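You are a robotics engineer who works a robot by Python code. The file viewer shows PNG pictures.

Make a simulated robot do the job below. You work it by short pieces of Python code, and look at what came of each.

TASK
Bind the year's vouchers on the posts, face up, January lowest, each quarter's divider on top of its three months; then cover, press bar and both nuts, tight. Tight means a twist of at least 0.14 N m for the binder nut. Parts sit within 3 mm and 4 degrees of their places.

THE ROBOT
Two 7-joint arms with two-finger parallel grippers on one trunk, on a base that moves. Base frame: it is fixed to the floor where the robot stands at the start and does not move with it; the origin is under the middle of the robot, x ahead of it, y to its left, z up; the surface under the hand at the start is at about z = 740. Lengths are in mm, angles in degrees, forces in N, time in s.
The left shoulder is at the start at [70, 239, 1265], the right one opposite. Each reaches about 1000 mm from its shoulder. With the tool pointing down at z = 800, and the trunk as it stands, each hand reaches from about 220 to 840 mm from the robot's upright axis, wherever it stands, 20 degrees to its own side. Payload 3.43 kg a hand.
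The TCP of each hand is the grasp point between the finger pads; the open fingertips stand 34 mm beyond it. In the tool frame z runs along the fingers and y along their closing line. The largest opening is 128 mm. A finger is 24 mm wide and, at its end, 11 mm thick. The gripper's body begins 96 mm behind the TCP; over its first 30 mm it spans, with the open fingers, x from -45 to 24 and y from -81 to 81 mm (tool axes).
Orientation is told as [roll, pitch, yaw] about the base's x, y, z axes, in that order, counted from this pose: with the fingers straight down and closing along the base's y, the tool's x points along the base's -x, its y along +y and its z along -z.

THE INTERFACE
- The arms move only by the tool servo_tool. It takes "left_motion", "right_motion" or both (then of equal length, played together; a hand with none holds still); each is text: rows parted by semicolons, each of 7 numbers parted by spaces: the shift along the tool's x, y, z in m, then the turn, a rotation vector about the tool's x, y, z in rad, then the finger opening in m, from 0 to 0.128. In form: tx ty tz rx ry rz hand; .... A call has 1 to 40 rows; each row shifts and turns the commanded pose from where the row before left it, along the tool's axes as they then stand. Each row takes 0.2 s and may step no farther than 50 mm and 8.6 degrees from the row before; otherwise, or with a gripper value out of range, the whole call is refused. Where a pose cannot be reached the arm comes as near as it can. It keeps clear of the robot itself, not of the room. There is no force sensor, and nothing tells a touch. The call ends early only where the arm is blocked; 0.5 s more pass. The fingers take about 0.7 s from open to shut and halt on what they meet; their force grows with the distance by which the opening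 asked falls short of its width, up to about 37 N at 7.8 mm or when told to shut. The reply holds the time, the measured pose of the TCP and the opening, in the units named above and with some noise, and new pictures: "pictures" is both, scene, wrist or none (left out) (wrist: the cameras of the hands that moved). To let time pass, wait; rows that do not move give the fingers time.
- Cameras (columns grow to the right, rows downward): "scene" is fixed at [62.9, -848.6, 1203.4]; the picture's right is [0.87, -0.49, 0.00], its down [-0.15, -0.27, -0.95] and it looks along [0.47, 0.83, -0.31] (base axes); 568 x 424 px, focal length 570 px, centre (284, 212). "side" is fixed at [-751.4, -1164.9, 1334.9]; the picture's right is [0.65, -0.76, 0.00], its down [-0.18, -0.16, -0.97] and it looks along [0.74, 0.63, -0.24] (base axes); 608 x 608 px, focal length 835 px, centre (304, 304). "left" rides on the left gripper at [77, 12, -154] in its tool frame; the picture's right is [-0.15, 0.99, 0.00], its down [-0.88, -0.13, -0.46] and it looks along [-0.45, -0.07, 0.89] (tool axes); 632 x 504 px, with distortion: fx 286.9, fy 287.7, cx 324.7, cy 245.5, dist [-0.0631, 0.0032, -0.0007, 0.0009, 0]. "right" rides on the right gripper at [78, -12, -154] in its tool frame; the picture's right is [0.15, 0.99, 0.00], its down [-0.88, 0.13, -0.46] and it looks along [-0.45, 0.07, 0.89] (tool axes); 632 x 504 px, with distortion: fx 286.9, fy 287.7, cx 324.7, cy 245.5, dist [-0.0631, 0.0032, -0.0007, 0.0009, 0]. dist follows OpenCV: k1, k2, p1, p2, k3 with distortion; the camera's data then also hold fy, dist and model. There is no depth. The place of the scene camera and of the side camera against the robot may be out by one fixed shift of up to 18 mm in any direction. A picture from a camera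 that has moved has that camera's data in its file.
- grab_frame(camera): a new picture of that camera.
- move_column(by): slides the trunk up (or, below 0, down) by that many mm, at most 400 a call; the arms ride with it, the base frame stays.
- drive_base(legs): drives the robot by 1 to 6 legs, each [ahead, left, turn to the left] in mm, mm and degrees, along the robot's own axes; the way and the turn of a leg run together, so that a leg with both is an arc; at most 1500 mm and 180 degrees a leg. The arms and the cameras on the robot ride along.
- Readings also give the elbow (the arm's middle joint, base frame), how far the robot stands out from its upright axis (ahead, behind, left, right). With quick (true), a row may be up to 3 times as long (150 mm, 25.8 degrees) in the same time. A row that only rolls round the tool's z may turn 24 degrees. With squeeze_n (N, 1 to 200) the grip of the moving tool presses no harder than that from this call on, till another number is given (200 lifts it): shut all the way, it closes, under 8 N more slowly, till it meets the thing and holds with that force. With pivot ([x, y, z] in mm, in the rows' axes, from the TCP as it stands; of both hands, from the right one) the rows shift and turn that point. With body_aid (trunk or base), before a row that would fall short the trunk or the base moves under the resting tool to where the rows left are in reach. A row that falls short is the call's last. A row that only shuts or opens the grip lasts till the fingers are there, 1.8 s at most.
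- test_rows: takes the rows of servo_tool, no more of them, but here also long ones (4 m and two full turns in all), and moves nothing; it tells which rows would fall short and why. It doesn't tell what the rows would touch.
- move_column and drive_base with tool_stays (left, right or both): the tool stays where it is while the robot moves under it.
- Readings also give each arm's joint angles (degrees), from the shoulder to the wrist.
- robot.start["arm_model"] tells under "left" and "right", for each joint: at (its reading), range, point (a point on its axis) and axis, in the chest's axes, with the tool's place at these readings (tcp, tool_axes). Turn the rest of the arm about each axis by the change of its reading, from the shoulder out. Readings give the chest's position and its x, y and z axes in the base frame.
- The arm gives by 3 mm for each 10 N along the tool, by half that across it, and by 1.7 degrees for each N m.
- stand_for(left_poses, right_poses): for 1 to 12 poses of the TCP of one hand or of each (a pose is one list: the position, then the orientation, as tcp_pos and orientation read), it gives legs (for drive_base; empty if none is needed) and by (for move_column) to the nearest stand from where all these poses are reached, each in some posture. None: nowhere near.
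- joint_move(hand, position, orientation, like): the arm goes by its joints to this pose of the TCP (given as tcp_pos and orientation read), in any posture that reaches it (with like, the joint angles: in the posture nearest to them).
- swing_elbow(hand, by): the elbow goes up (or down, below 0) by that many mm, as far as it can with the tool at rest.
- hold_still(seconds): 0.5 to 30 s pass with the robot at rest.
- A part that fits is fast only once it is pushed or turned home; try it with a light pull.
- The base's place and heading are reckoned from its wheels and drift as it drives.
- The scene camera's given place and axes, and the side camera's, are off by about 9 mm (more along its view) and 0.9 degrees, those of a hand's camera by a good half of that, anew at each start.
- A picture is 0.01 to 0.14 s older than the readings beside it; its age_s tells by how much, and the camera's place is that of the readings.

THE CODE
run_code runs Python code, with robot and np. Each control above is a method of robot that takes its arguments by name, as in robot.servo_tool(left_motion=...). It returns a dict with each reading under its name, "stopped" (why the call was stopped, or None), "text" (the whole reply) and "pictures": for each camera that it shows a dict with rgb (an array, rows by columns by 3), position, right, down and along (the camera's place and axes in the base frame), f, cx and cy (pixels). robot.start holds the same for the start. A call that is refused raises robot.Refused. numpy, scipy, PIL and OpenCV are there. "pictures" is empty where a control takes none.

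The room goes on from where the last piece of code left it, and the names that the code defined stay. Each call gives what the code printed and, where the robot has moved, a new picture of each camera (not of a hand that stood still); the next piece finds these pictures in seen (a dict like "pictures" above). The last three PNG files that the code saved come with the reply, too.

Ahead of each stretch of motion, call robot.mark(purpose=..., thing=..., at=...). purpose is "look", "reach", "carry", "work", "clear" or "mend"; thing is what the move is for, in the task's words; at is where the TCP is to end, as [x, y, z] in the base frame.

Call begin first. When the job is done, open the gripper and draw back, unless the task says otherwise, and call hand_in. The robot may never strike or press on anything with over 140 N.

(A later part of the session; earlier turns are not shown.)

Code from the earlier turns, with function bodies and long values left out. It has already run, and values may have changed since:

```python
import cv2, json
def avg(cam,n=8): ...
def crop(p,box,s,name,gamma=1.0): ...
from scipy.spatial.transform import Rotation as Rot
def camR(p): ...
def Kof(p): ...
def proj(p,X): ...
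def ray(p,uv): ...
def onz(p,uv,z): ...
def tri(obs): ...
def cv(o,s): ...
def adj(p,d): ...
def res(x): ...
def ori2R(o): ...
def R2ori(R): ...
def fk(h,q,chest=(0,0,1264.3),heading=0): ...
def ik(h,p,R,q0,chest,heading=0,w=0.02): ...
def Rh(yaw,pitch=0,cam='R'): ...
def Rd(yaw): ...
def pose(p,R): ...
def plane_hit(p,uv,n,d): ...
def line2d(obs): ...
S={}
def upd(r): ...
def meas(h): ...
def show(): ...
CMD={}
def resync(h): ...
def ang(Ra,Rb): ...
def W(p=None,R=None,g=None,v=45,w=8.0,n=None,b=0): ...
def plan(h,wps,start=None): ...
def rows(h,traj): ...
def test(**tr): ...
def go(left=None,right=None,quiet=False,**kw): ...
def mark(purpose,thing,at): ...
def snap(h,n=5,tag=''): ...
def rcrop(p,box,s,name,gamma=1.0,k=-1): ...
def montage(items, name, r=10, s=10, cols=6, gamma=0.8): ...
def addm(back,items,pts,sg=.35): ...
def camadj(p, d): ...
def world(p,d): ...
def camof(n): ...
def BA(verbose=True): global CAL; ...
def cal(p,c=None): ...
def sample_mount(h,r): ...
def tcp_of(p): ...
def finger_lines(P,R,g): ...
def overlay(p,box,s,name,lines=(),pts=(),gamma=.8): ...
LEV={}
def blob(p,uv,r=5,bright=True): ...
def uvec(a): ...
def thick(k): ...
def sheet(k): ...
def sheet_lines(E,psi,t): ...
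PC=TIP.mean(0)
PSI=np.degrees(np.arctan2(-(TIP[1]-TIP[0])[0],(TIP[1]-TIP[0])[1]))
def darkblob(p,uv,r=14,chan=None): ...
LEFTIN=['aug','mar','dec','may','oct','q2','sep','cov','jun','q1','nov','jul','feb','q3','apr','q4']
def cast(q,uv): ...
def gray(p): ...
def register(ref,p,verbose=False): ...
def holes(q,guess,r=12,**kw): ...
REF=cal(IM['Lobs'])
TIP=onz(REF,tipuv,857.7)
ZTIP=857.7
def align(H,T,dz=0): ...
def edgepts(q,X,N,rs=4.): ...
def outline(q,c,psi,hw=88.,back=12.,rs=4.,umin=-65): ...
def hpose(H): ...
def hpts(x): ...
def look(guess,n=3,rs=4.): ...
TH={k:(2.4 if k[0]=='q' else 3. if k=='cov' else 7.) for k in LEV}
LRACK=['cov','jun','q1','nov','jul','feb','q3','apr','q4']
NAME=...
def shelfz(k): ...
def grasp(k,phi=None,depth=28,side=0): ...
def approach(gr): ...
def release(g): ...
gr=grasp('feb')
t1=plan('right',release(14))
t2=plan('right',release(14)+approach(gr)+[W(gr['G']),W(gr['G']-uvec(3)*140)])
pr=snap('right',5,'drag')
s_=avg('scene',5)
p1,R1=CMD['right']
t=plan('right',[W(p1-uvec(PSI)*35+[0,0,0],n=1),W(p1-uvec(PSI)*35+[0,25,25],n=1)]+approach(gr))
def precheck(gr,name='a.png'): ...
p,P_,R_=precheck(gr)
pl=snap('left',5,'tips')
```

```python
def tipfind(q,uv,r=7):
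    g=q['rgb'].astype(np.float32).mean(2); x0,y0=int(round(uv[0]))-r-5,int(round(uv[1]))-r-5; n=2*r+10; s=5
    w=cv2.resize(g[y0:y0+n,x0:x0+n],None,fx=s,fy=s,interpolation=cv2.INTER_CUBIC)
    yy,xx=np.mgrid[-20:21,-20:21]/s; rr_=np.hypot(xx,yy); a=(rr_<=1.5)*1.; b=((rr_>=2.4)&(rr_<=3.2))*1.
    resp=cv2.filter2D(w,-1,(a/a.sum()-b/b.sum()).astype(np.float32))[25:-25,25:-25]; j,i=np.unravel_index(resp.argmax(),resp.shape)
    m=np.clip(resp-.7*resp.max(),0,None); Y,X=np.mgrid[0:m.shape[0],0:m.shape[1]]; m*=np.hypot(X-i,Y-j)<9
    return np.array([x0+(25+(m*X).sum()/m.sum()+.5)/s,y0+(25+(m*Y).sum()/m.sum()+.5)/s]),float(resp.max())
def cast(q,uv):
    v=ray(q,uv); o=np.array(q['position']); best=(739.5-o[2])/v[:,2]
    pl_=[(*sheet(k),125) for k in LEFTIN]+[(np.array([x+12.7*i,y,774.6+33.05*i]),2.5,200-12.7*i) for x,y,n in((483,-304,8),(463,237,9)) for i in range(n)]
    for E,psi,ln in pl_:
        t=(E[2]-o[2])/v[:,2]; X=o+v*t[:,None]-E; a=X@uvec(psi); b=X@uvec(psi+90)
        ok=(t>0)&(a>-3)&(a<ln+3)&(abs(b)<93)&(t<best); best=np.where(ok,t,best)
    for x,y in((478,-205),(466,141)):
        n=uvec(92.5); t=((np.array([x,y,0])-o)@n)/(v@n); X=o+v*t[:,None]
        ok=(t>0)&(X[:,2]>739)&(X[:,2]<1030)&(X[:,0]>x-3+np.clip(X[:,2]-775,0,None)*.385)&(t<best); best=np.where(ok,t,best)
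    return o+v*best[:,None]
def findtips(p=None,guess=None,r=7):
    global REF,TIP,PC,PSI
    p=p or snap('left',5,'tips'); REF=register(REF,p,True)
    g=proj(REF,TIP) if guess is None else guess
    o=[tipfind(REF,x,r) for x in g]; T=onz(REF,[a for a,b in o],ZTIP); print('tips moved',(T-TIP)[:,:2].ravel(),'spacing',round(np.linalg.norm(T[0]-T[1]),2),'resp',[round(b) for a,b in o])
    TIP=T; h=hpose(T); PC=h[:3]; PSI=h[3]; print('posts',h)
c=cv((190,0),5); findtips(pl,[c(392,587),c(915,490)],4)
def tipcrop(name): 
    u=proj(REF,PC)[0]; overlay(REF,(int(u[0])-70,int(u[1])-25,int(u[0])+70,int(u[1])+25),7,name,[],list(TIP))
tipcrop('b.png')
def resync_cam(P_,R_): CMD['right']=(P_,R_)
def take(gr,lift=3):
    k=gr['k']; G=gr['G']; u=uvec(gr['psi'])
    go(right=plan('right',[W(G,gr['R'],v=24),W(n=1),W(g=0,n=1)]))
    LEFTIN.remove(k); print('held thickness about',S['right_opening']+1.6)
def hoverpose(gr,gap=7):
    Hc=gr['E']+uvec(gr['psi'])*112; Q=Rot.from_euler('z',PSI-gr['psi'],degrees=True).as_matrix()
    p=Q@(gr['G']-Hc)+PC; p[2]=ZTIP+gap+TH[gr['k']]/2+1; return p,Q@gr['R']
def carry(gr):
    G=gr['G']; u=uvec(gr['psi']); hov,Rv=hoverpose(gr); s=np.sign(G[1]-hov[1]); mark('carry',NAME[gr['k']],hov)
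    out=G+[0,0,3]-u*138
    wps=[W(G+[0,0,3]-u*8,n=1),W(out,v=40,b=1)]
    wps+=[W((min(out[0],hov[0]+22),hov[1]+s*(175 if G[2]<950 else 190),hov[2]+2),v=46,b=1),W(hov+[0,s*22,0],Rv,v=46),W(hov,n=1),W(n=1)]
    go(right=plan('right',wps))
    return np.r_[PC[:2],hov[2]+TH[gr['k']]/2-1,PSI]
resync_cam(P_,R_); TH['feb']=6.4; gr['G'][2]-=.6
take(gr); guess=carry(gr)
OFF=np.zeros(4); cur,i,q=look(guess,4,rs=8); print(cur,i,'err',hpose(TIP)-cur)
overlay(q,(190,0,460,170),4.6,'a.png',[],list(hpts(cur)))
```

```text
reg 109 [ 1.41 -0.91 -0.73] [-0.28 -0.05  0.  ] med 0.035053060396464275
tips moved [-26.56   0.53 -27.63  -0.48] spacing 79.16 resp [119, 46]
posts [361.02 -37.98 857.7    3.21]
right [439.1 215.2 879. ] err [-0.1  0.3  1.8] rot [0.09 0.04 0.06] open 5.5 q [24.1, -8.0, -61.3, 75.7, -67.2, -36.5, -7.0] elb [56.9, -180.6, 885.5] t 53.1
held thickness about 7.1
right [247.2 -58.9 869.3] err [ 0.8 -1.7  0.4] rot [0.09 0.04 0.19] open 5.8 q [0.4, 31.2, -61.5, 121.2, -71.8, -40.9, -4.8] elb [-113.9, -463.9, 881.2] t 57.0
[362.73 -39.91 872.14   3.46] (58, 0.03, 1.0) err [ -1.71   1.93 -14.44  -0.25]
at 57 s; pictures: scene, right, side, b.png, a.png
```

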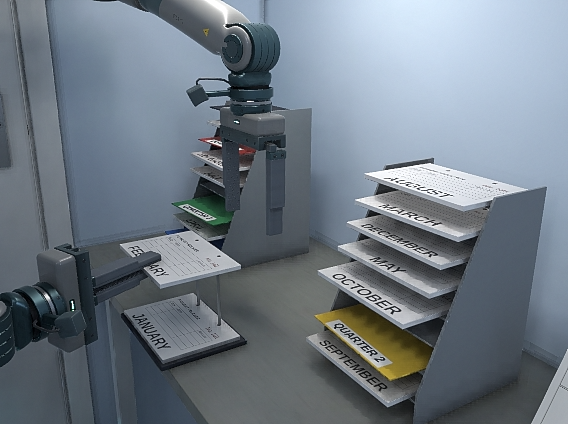

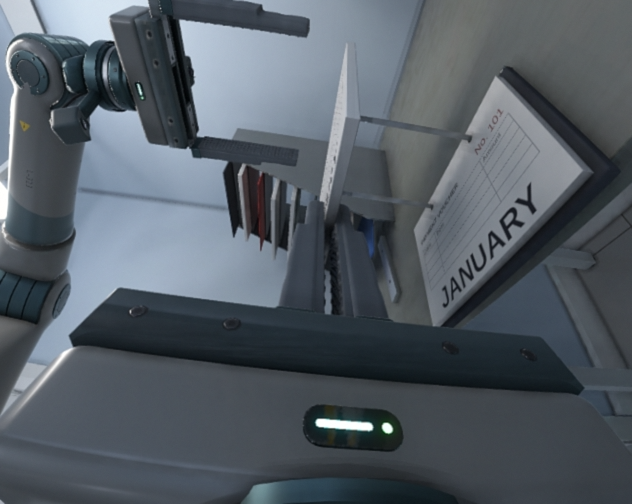

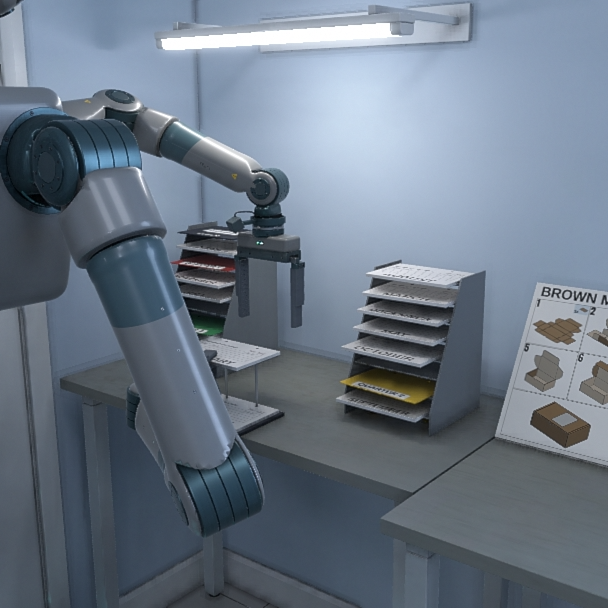

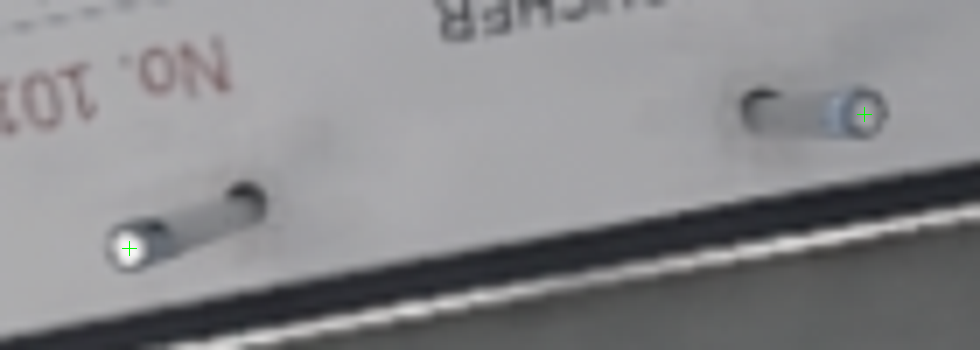

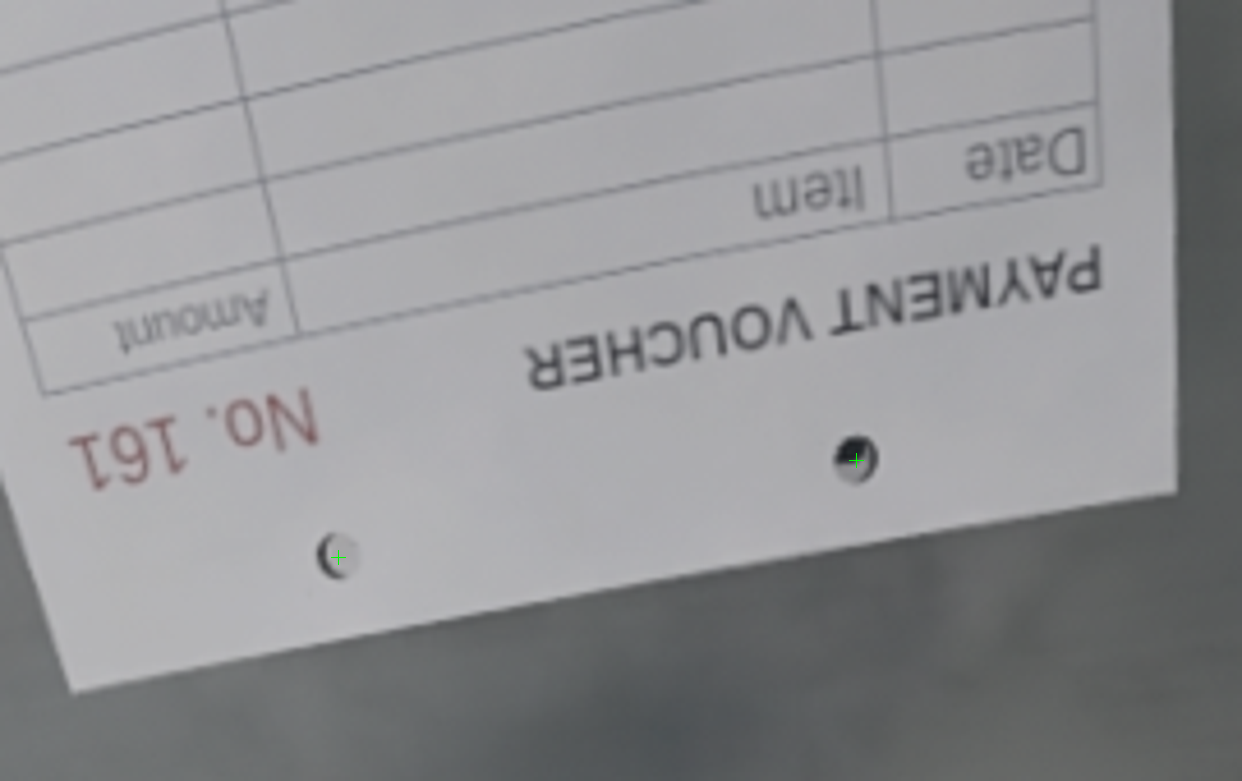

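```python
def settip(z):
    global TIP,ZTIP,PC,PSI
    TIP=onz(REF,proj(REF,TIP),z); ZTIP=z; h=hpose(TIP); PC=h[:3]; PSI=h[3]
settip(856.)
STACK=752.6; TH['jan']=7.1; TH['feb']=6.8
def herr(cur): return np.linalg.norm((TIP-hpts(cur))[:,:2],axis=1).max()
def thread(k,cur,tol=.6,**kw):
    t=TH[k]
    for it in range(4):
        zt=ZTIP+2.5+t
        p1,R1=align(hpts(cur),TIP,zt-cur[2])
        go(right=plan('right',[W(p1,R1,n=1),W(n=1)]),quiet=True)
        cur,i,q=look(np.r_[PC[:2],zt,PSI],3); print(' align',cur-hpose(TIP),i,round(herr(cur),2))
        if i[2]<.7: raise RuntimeError('poor outline')
        if herr(cur)<tol+.15*it: break
    else: raise RuntimeError('not aligned')
    e=hpose(TIP)-cur; p1=CMD['right'][0]+[e[0]*.7,e[1]*.7,0]; z0=cur[2]; dz=z0-t-ZTIP+5.5
    go(right=plan('right',[W(p1-[0,0,1.5],n=1),W(p1-[0,0,dz],n=1),W(n=1)]),quiet=True)
    cur,i,q=look(np.r_[PC[:2],z0-dz+1,PSI],3,rs=5); print(' in',cur-hpose(TIP),i,'sank',round(z0-cur[2],1),'of',round(dz,1))
    if z0-cur[2]<dz-2.2 or i[2]<.7: 
        crop(q,(190,0,460,200),4.6,'a.png'); raise RuntimeError('not threaded')
    return cur,q
def lower(k,shift=(0,0,0),dyaw=0):
    p1,R1=CMD['right']; zend=STACK+12.5+(TH[k]+7)/2; e=np.array([p1[0],p1[1],zend])
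    if np.any(shift): wps=[W(p1-[0,0,10],n=1),W(e+[0,0,14],v=22),W(e+shift,v=9),W(n=1)]
    else: wps=[W(p1-[0,0,min(10,(p1[2]-zend)/3)],n=1),W(e+[0,0,min(7,(p1[2]-zend)/3)],v=24),W(e,n=1),W(n=1)]
    go(right=plan('right',wps))
cur,q=thread('feb',cur)
lower('feb',uvec(PSI)*26)
```

```text
align [0.08 0.54 9.76 0.24] (58, 0.02, 1.0) 0.67
 align [-0.14  0.18  9.04 -0.12] (58, 0.02, 1.0) 0.32
 in [-0.1   0.05  3.05 -0.25] (58, 0.03, 0.98) sank 6.0 of 7.7
right [270.1 -54.6 772. ] err [-0.4 -1.1  0. ] rot [-0.01 -0.22  0.09] open 5.4 q [1.8, 27.0, -62.6, 101.9, -90.9, -39.1, 18.4] elb [-106.1, -435.7, 868.3] t 60.9
at 61 s; pictures: scene, right, side
```

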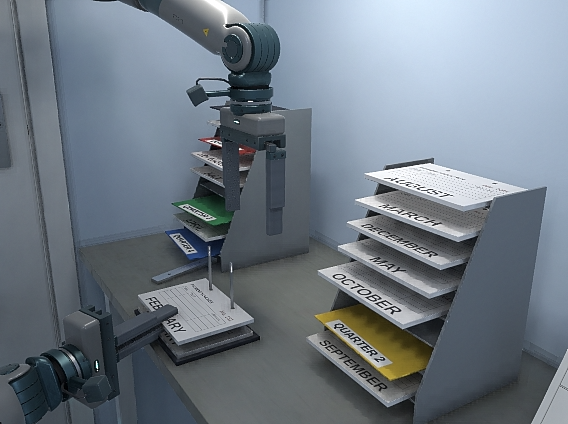

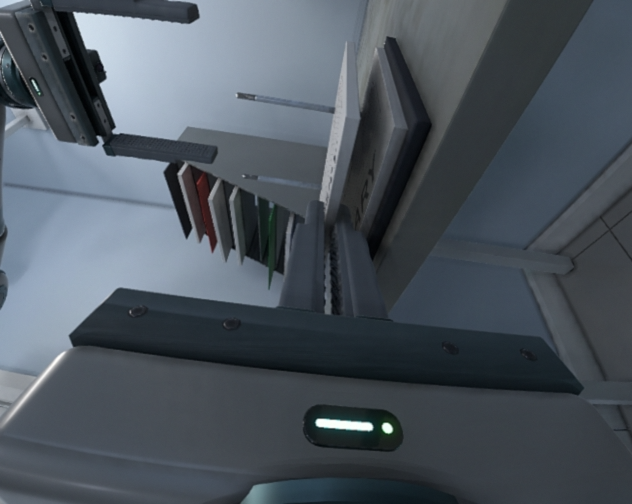

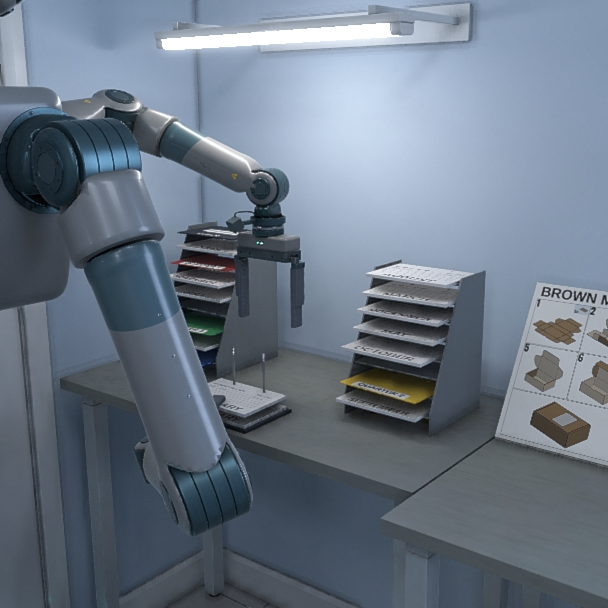

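```python
def letgo(k):
    p,R=CMD['right']; e=p-uvec(PSI)*49; mark('clear',NAME[k],e)
    go(right=plan('right',[W(g=TH[k]+7,n=1),W(n=1),W(e,n=1),W(e-uvec(PSI)*6+[0,0,3],n=1)]))
letgo('feb')
pl=snap('left',5,'tips'); findtips(pl,proj(REF,TIP+uvec(PSI)*24),9); tipcrop('b.png')
def stackcheck(k):
    global STACK
    o,i=outline(REF,np.r_[PC[:2],STACK+TH[k]],PSI,rs=2.,umin=-90); print('top of stack',o-np.r_[PC[:2],0,PSI],i,'expected',round(STACK+TH[k],1)); return o
o=stackcheck('feb'); crop(pl,(190,0,440,190),5,'a.png',.8)
```

```text
right [216.9 -57.8 775.1] err [ 1.3 -1.3  0.1] rot [-0.01 -0.22  0.19] open 13.5 q [-2.8, 29.0, -64.8, 106.0, -93.8, -42.6, 17.4] elb [-139.5, -448.2, 876.2] t 62.5
reg 112 [-1.14  0.54  0.76] [ 0.04  0.08 -0.01] med 0.021833595324210368
tips moved [23.65  1.58 23.91  1.85] spacing 80.0 resp [140, 130]
posts [384.84 -36.29 856.     3.01]
top of stack [ -0.9   -0.44 760.18   0.01] (62, 0.03, 0.94) expected 759.4
at 63 s; pictures: scene, right, side, b.png, a.png
```

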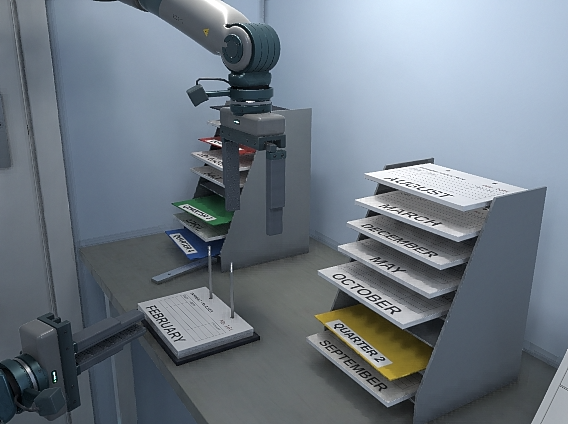

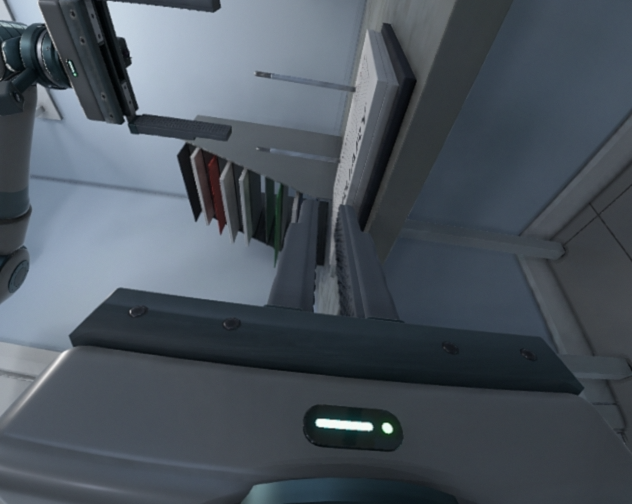

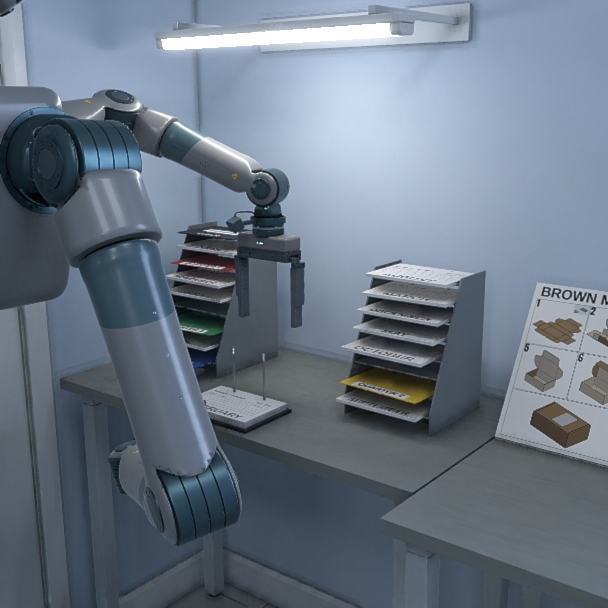

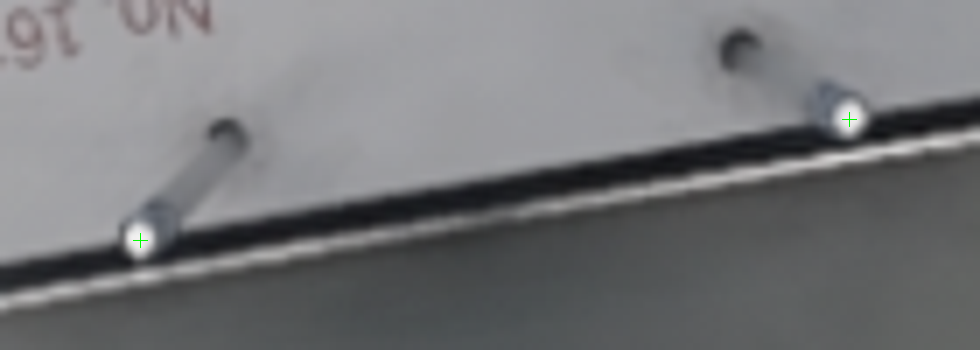

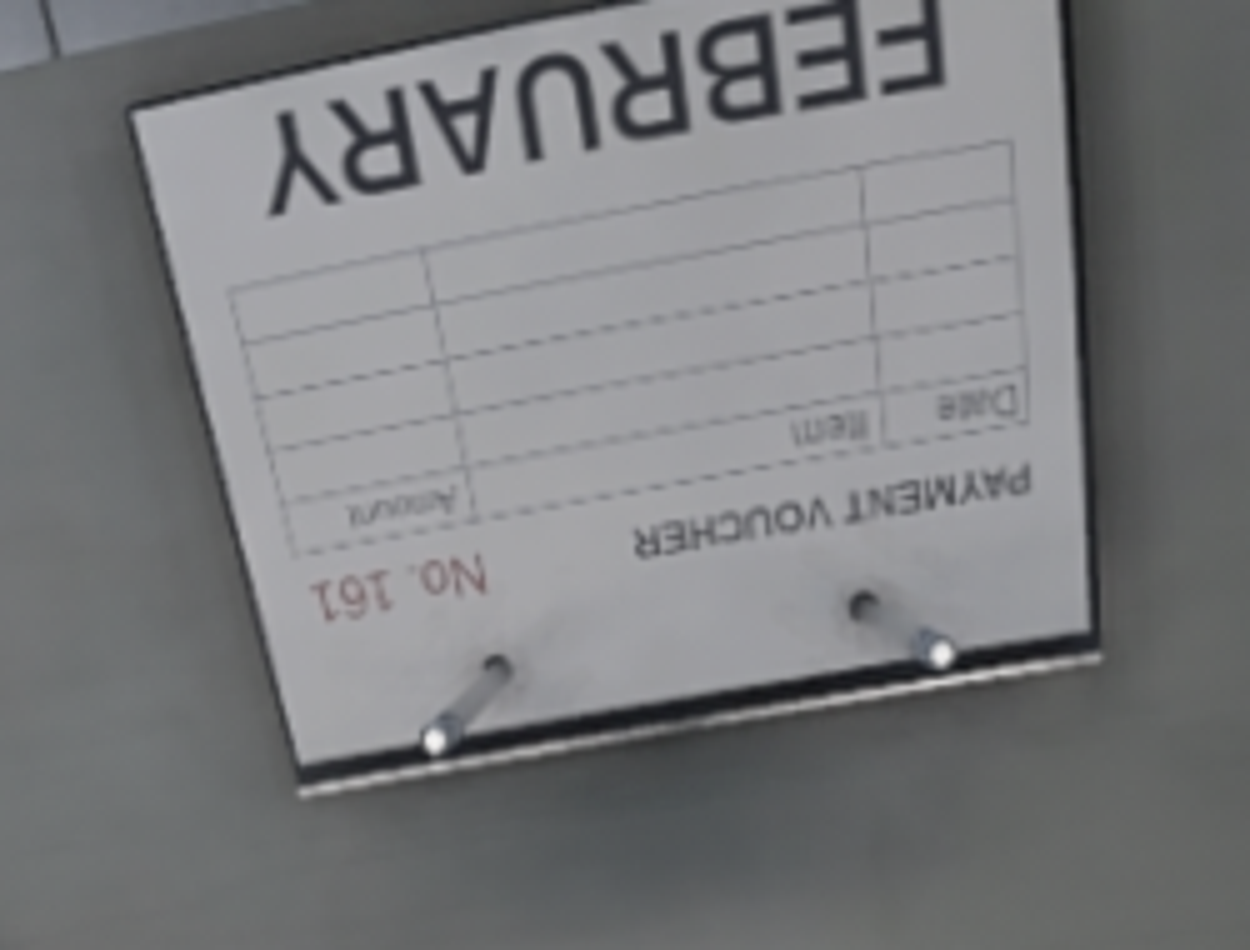

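```python
STACK=759.8
def approach(gr):
    p,R=CMD['right']; pre=gr['pre']; via=pre-uvec(gr['psi'])*55; via[0]=min(via[0],max(330,pre[0]-70))
    s=np.sign(pre[1]-p[1]); via[1]-=s*20; w=[]
    if pre[2]<STACK+90: w=[W((p[0]+8,PC[1]+s*125,(p[2]+pre[2])/2+5),g=gr['g'],v=46,b=1)]
    return w+[W(via,gr['R'],g=gr['g'],v=48,b=1),W(pre,v=35),W(n=1)]
def reach(k,**kw):
    gr=grasp(k,**kw); mark('reach',NAME[k],gr['G']); t=plan('right',approach(gr))
    for x in t: x[2]=gr['g']
    txt=robot.test_rows(right_motion=rows('right',t+plan('right',[W(gr['G'])],start=t[-1][:2])))['text']
    if 'every row' not in txt: raise RuntimeError(txt)
    go(right=t); p,P_,R_=precheck(gr); print('hand off by',P_-CMD['right'][0]); resync_cam(P_,R_); return gr
gr=reach('mar')
```

```text
right [ 449.7 -318.3  979.1] err [-1.2 -1.1  2.1] rot [ 0.32 -0.17 -0.17] open 17.6 q [17.1, 50.4, -44.6, 118.8, -42.2, -44.4, -1.3] elb [-24.1, -578.5, 994.2] t 66.0
hand off by [ 0.66 -1.57 -0.59]
at 66 s; pictures: scene, right, side, a.png
```

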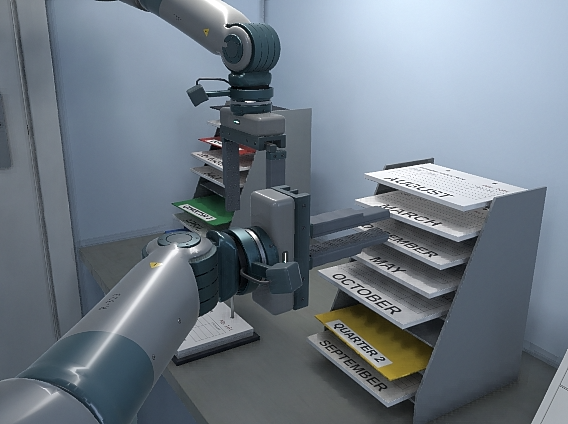

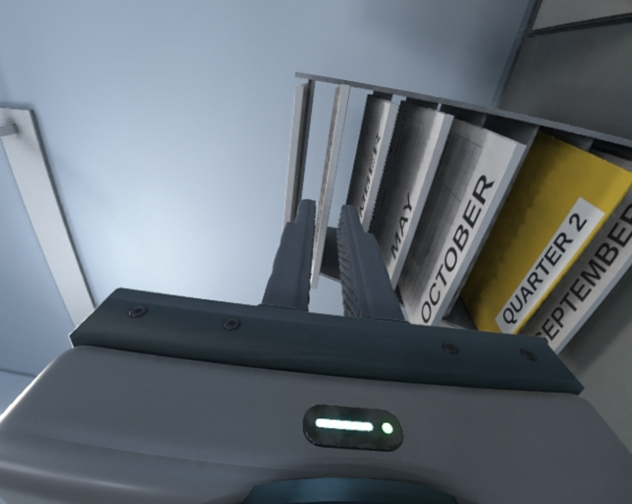

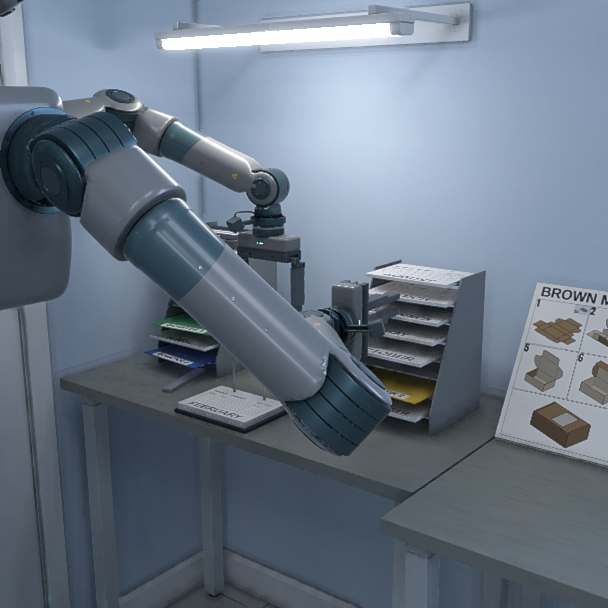

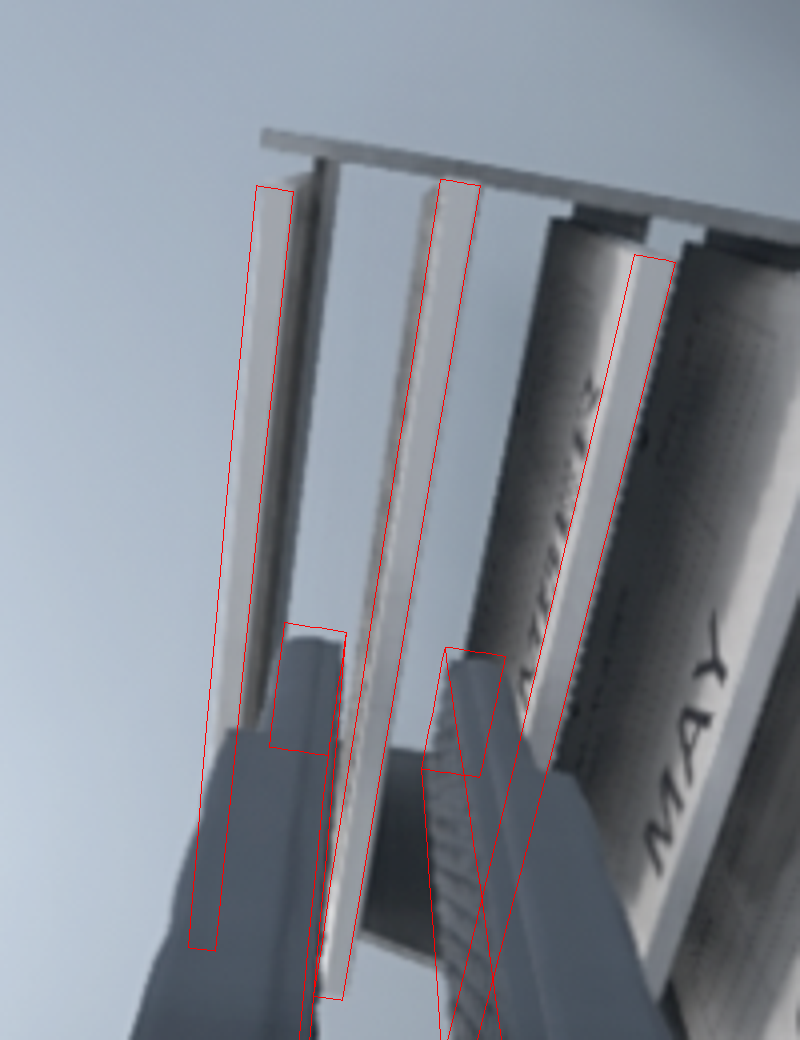

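```python
def place(gr,guess):
    k=gr['k']; cur,i,q=look(guess,3,rs=8); print(' hover',cur-hpose(TIP),i)
    if i[2]<.7 or np.abs(cur-guess)[:3].max()>7:
        overlay(q,(190,0,460,200),4.6,'a.png',[],list(hpts(cur))); raise RuntimeError('check the hover')
    cur,q=thread(k,cur); lower(k); letgo(k); after(k)
def after(k):
    global STACK
    pl=snap('left',5,'tips'); findtips(pl,None,5); tipcrop('b.png'); o=stackcheck(k); crop(pl,(190,0,440,190),4,'c.png',.8)
    if abs(o[2]-STACK-TH[k])>2.5: raise RuntimeError('stack height')
    STACK=.5*(o[2]+STACK+TH[k])
take(gr); guess=carry(gr); place(gr,guess)
```

```text
right [ 510.4 -308.4  977.9] err [-0.6  2.8  0.9] rot [0.09 0.11 0.43] open 5.6 q [24.3, 45.9, -45.8, 110.0, -38.4, -39.9, -3.9] elb [18.6, -558.2, 986.8] t 67.6
held thickness about 7.199999999999999
right [265.  -43.1 867.6] err [-2.  -0.6  0.1] rot [-0.1  -0.01  0.49] open 5.6 q [-2.7, 15.2, -59.7, 114.3, -79.0, -58.8, -11.3] elb [-135.3, -352.2, 843.4] t 71.8
 hover [ 0.31 -3.49 13.86  0.1 ] (62, 0.03, 1.0)
 align [-0.72 -1.25  9.63  0.06] (62, 0.03, 1.0) 1.47
 align [0.62 0.27 8.72 0.08] (62, 0.03, 1.0) 0.73
 in [0.19 0.11 4.   0.08] (62, 0.03, 1.0) sank 4.7 of 7.2
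Traceback (most recent call last):
  File "code46", line 12, in <module>
    take(gr); guess=carry(gr); place(gr,guess)
                               ~~~~~^^^^^^^^^^
  File "code46", line 6, in place
    cur,q=thread(k,cur); lower(k); letgo(k); after(k)
          ~~~~~~^^^^^^^
  File "code43", line 22, in thread
    crop(q,(190,0,460,200),4.6,'a.png'); raise RuntimeError('not threaded')
                                         ^^^^^^^^^^^^^^^^^^^^^^^^^^^^^^^^^^
RuntimeError: not threaded
at 74 s; pictures: scene, right, side, a.png
```

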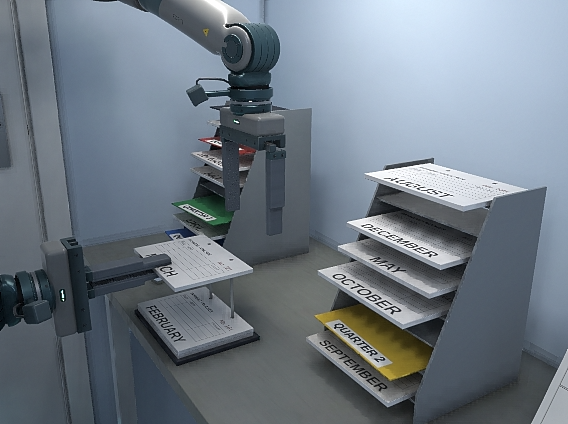

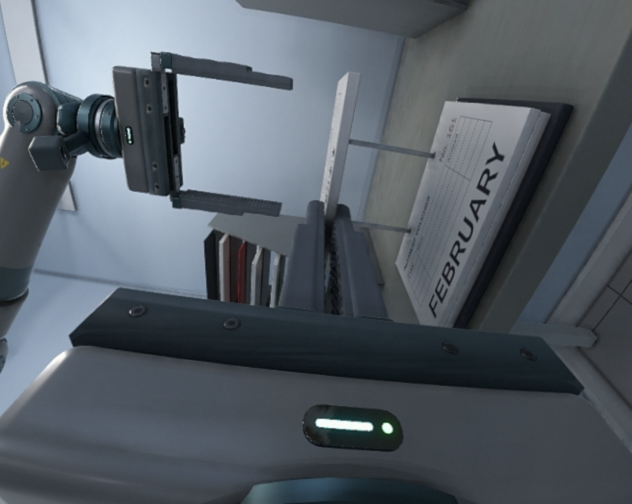

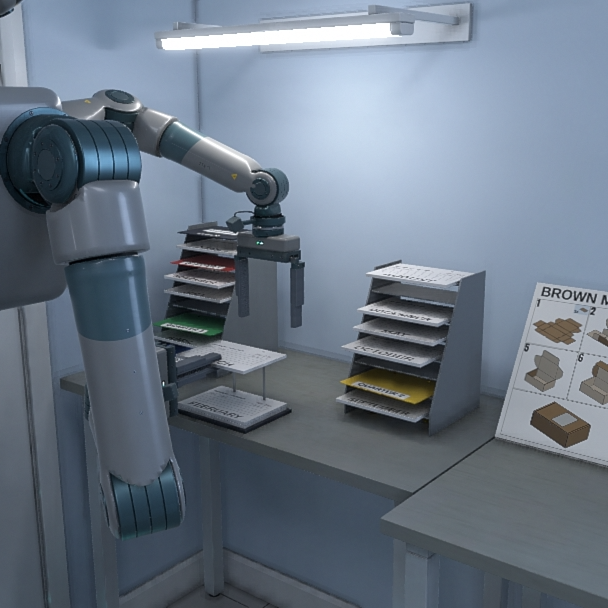

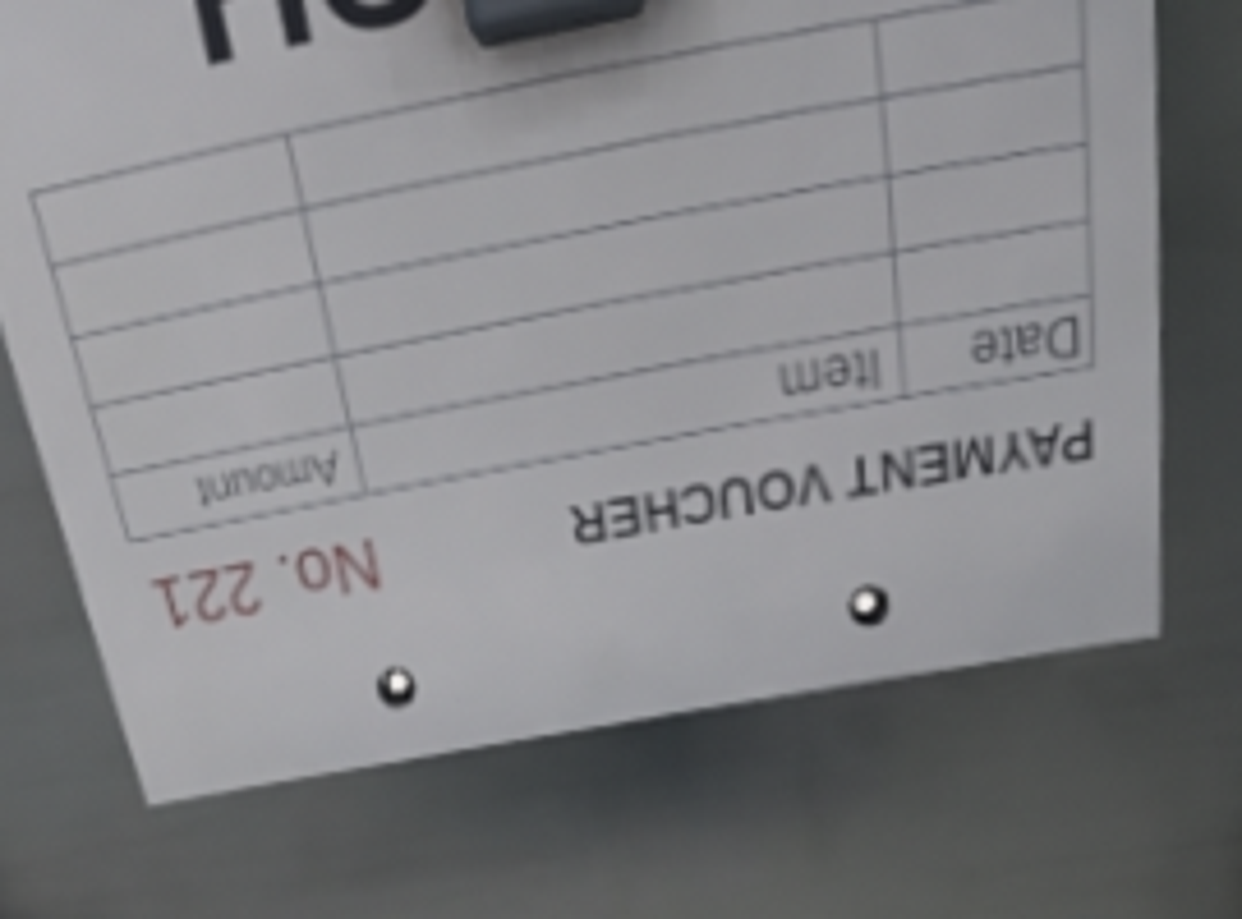

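```python
cur,i,q=look(np.r_[PC[:2],ZTIP+3,PSI],3); print(cur-hpose(TIP),i)
assert cur[2]-ZTIP<4.3
def thread(k,cur,tol=.65,**kw):
    t=TH[k]
    for it in range(4):
        zt=ZTIP+2.2+t
        p1,R1=align(hpts(cur),TIP,zt-cur[2])
        go(right=plan('right',[W(p1,R1,n=1),W(n=2)]),quiet=True)
        cur,i,q=look(np.r_[PC[:2],zt,PSI],3); print(' align',cur-hpose(TIP),i,round(herr(cur),2))
        if i[2]<.7: raise RuntimeError('poor outline')
        if herr(cur)<tol+.15*it: break
    else: raise RuntimeError('not aligned')
    e=hpose(TIP)-cur; p1=CMD['right'][0]+[e[0]*.7,e[1]*.7,0]; z0=cur[2]; dz=z0-t-ZTIP+6.5
    go(right=plan('right',[W(p1-[0,0,2],n=1),W(p1-[0,0,dz],n=1),W(n=2)]),quiet=True)
    cur,i,q=look(np.r_[PC[:2],z0-dz+1,PSI],3,rs=5); print(' in',cur-hpose(TIP),i,'sank',round(z0-cur[2],1),'of',round(dz,1))
    if cur[2]-t>ZTIP-3.5 or i[2]<.7: 
        crop(q,(190,0,460,200),4.6,'a.png'); raise RuntimeError('not threaded')
    return cur,q
def carry(gr):
    G=gr['G']; u=uvec(gr['psi']); hov,Rv=hoverpose(gr); s=np.sign(G[1]-hov[1]); mark('carry',NAME[gr['k']],hov)
    out=G+[0,0,3]-u*138
    wps=[W(G+[0,0,3]-u*8,n=1),W(out,v=40,b=1)]
    wps+=[W((min(out[0],hov[0]+22),hov[1]+s*(175 if G[2]<950 else 190),hov[2]+2),v=46,b=1),W(hov+[0,s*22,0],Rv,v=46),W(hov,n=1),W(n=2)]
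    go(right=plan('right',wps))
    return np.r_[PC[:2],hov[2]+TH[gr['k']]/2-1,PSI]
lower('mar'); letgo('mar'); after('mar')
gr=reach('q1')
```

```text
[0.19 0.11 4.   0.08] (62, 0.02, 1.0)
right [265.4 -38.5 781.2] err [-1.6 -0.9  1.9] rot [-0.19 -0.21  0.65] open 5.8 q [-1.8, 14.4, -61.8, 98.6, -88.2, -59.1, 5.9] elb [-128.0, -344.2, 843.4] t 75.3
right [210.3 -40.1 781.8] err [-1.7  0.4 -0.5] rot [-0.    0.    0.25] open 13.6 q [-7.0, 15.6, -63.7, 101.9, -92.5, -62.0, 5.9] elb [-168.3, -354.1, 846.2] t 76.8
reg 137 [ 0.41 -0.24 -0.43] [-0.03 -0.02 -0.01] med 0.016022902368291625
tips moved [ 0.04  0.07 -0.06  0.09] spacing 80.02 resp [147, 137]
posts [384.83 -36.21 856.     3.08]
top of stack [ -0.9   -0.17 766.62   0.02] (62, 0.04, 0.95) expected 766.8
right [420.5 210.3 975.8] err [-3.8  0.6  1.1] rot [ 0.19 -0.35  0.1 ] open 13.6 q [27.0, -5.0, -62.0, 93.1, -46.4, -43.2, -28.2] elb [73.1, -201.0, 895.1] t 79.9
hand off by [-2.87 -0.52 -0.58]
at 80 s; pictures: scene, right, side, b.png, c.png, a.png
```

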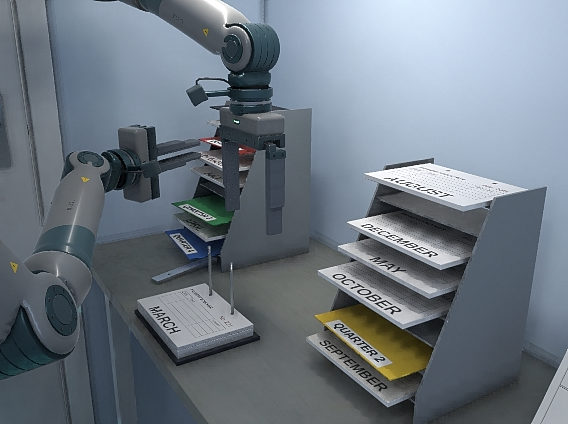

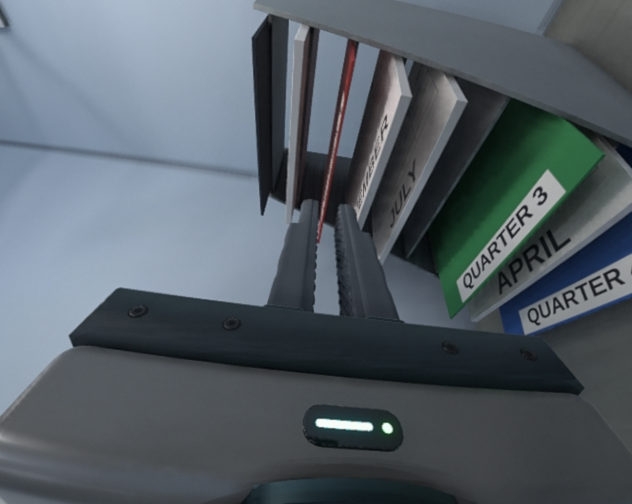

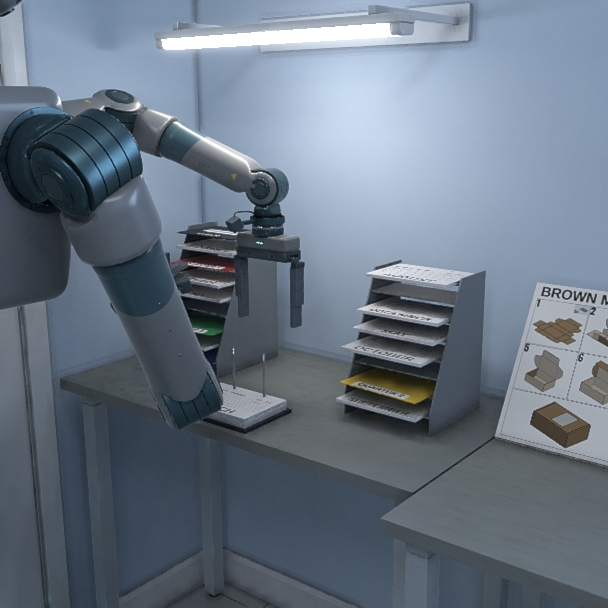

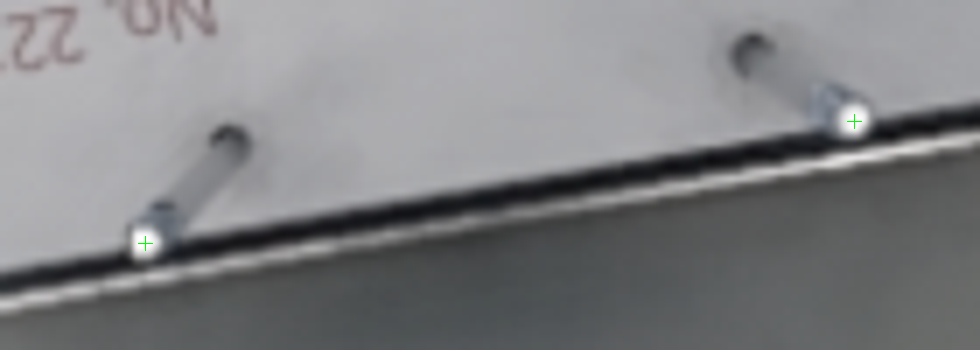

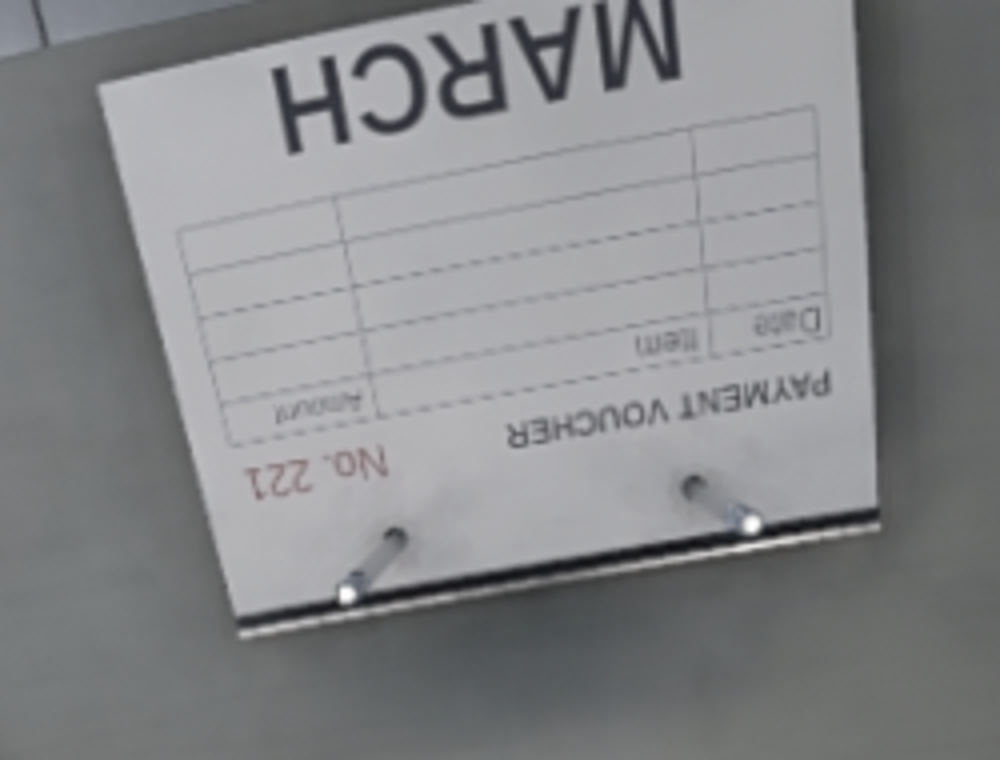

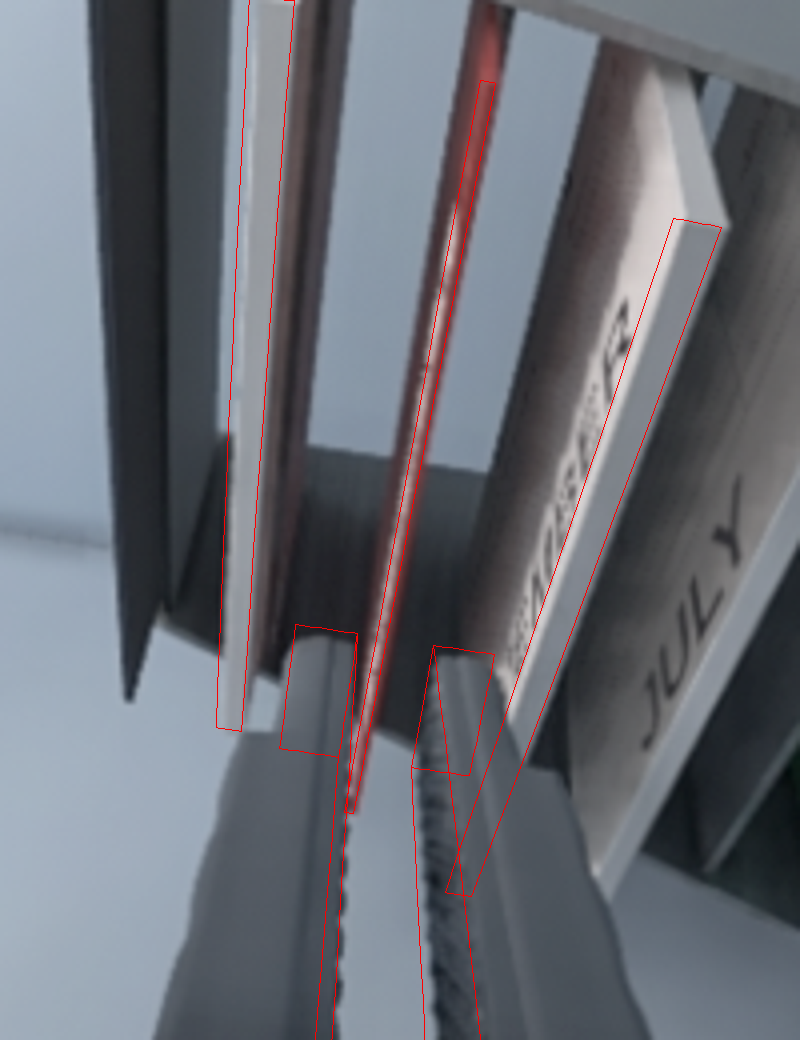

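```python
take(gr); guess=carry(gr)
cur,i,q=look(guess,4,rs=8); print(cur-hpose(TIP),i)
overlay(q,(190,0,460,200),4.6,'a.png',[],list(hpts(cur)))
```

```text
right [497.6 218.9 976.4] err [-0.1  1.6  1.7] rot [-0.14  0.04  0.2 ] open 0.8 q [33.7, -7.9, -58.1, 80.4, -44.7, -36.2, -24.9] elb [114.9, -181.6, 925.4] t 82.2
held thickness about 2.4000000000000004
right [270.5 -56.7 867.5] err [ 0.3 -1.6  2.3] rot [0.   0.   0.12] open 0.8 q [1.5, 29.6, -59.0, 119.0, -69.5, -38.3, -5.8] elb [-103.9, -455.8, 880.5] t 86.3
[ 1.12 -4.34 12.02 -0.54] (62, 0.02, 1.0)
at 86 s; pictures: scene, right, side, a.png
```

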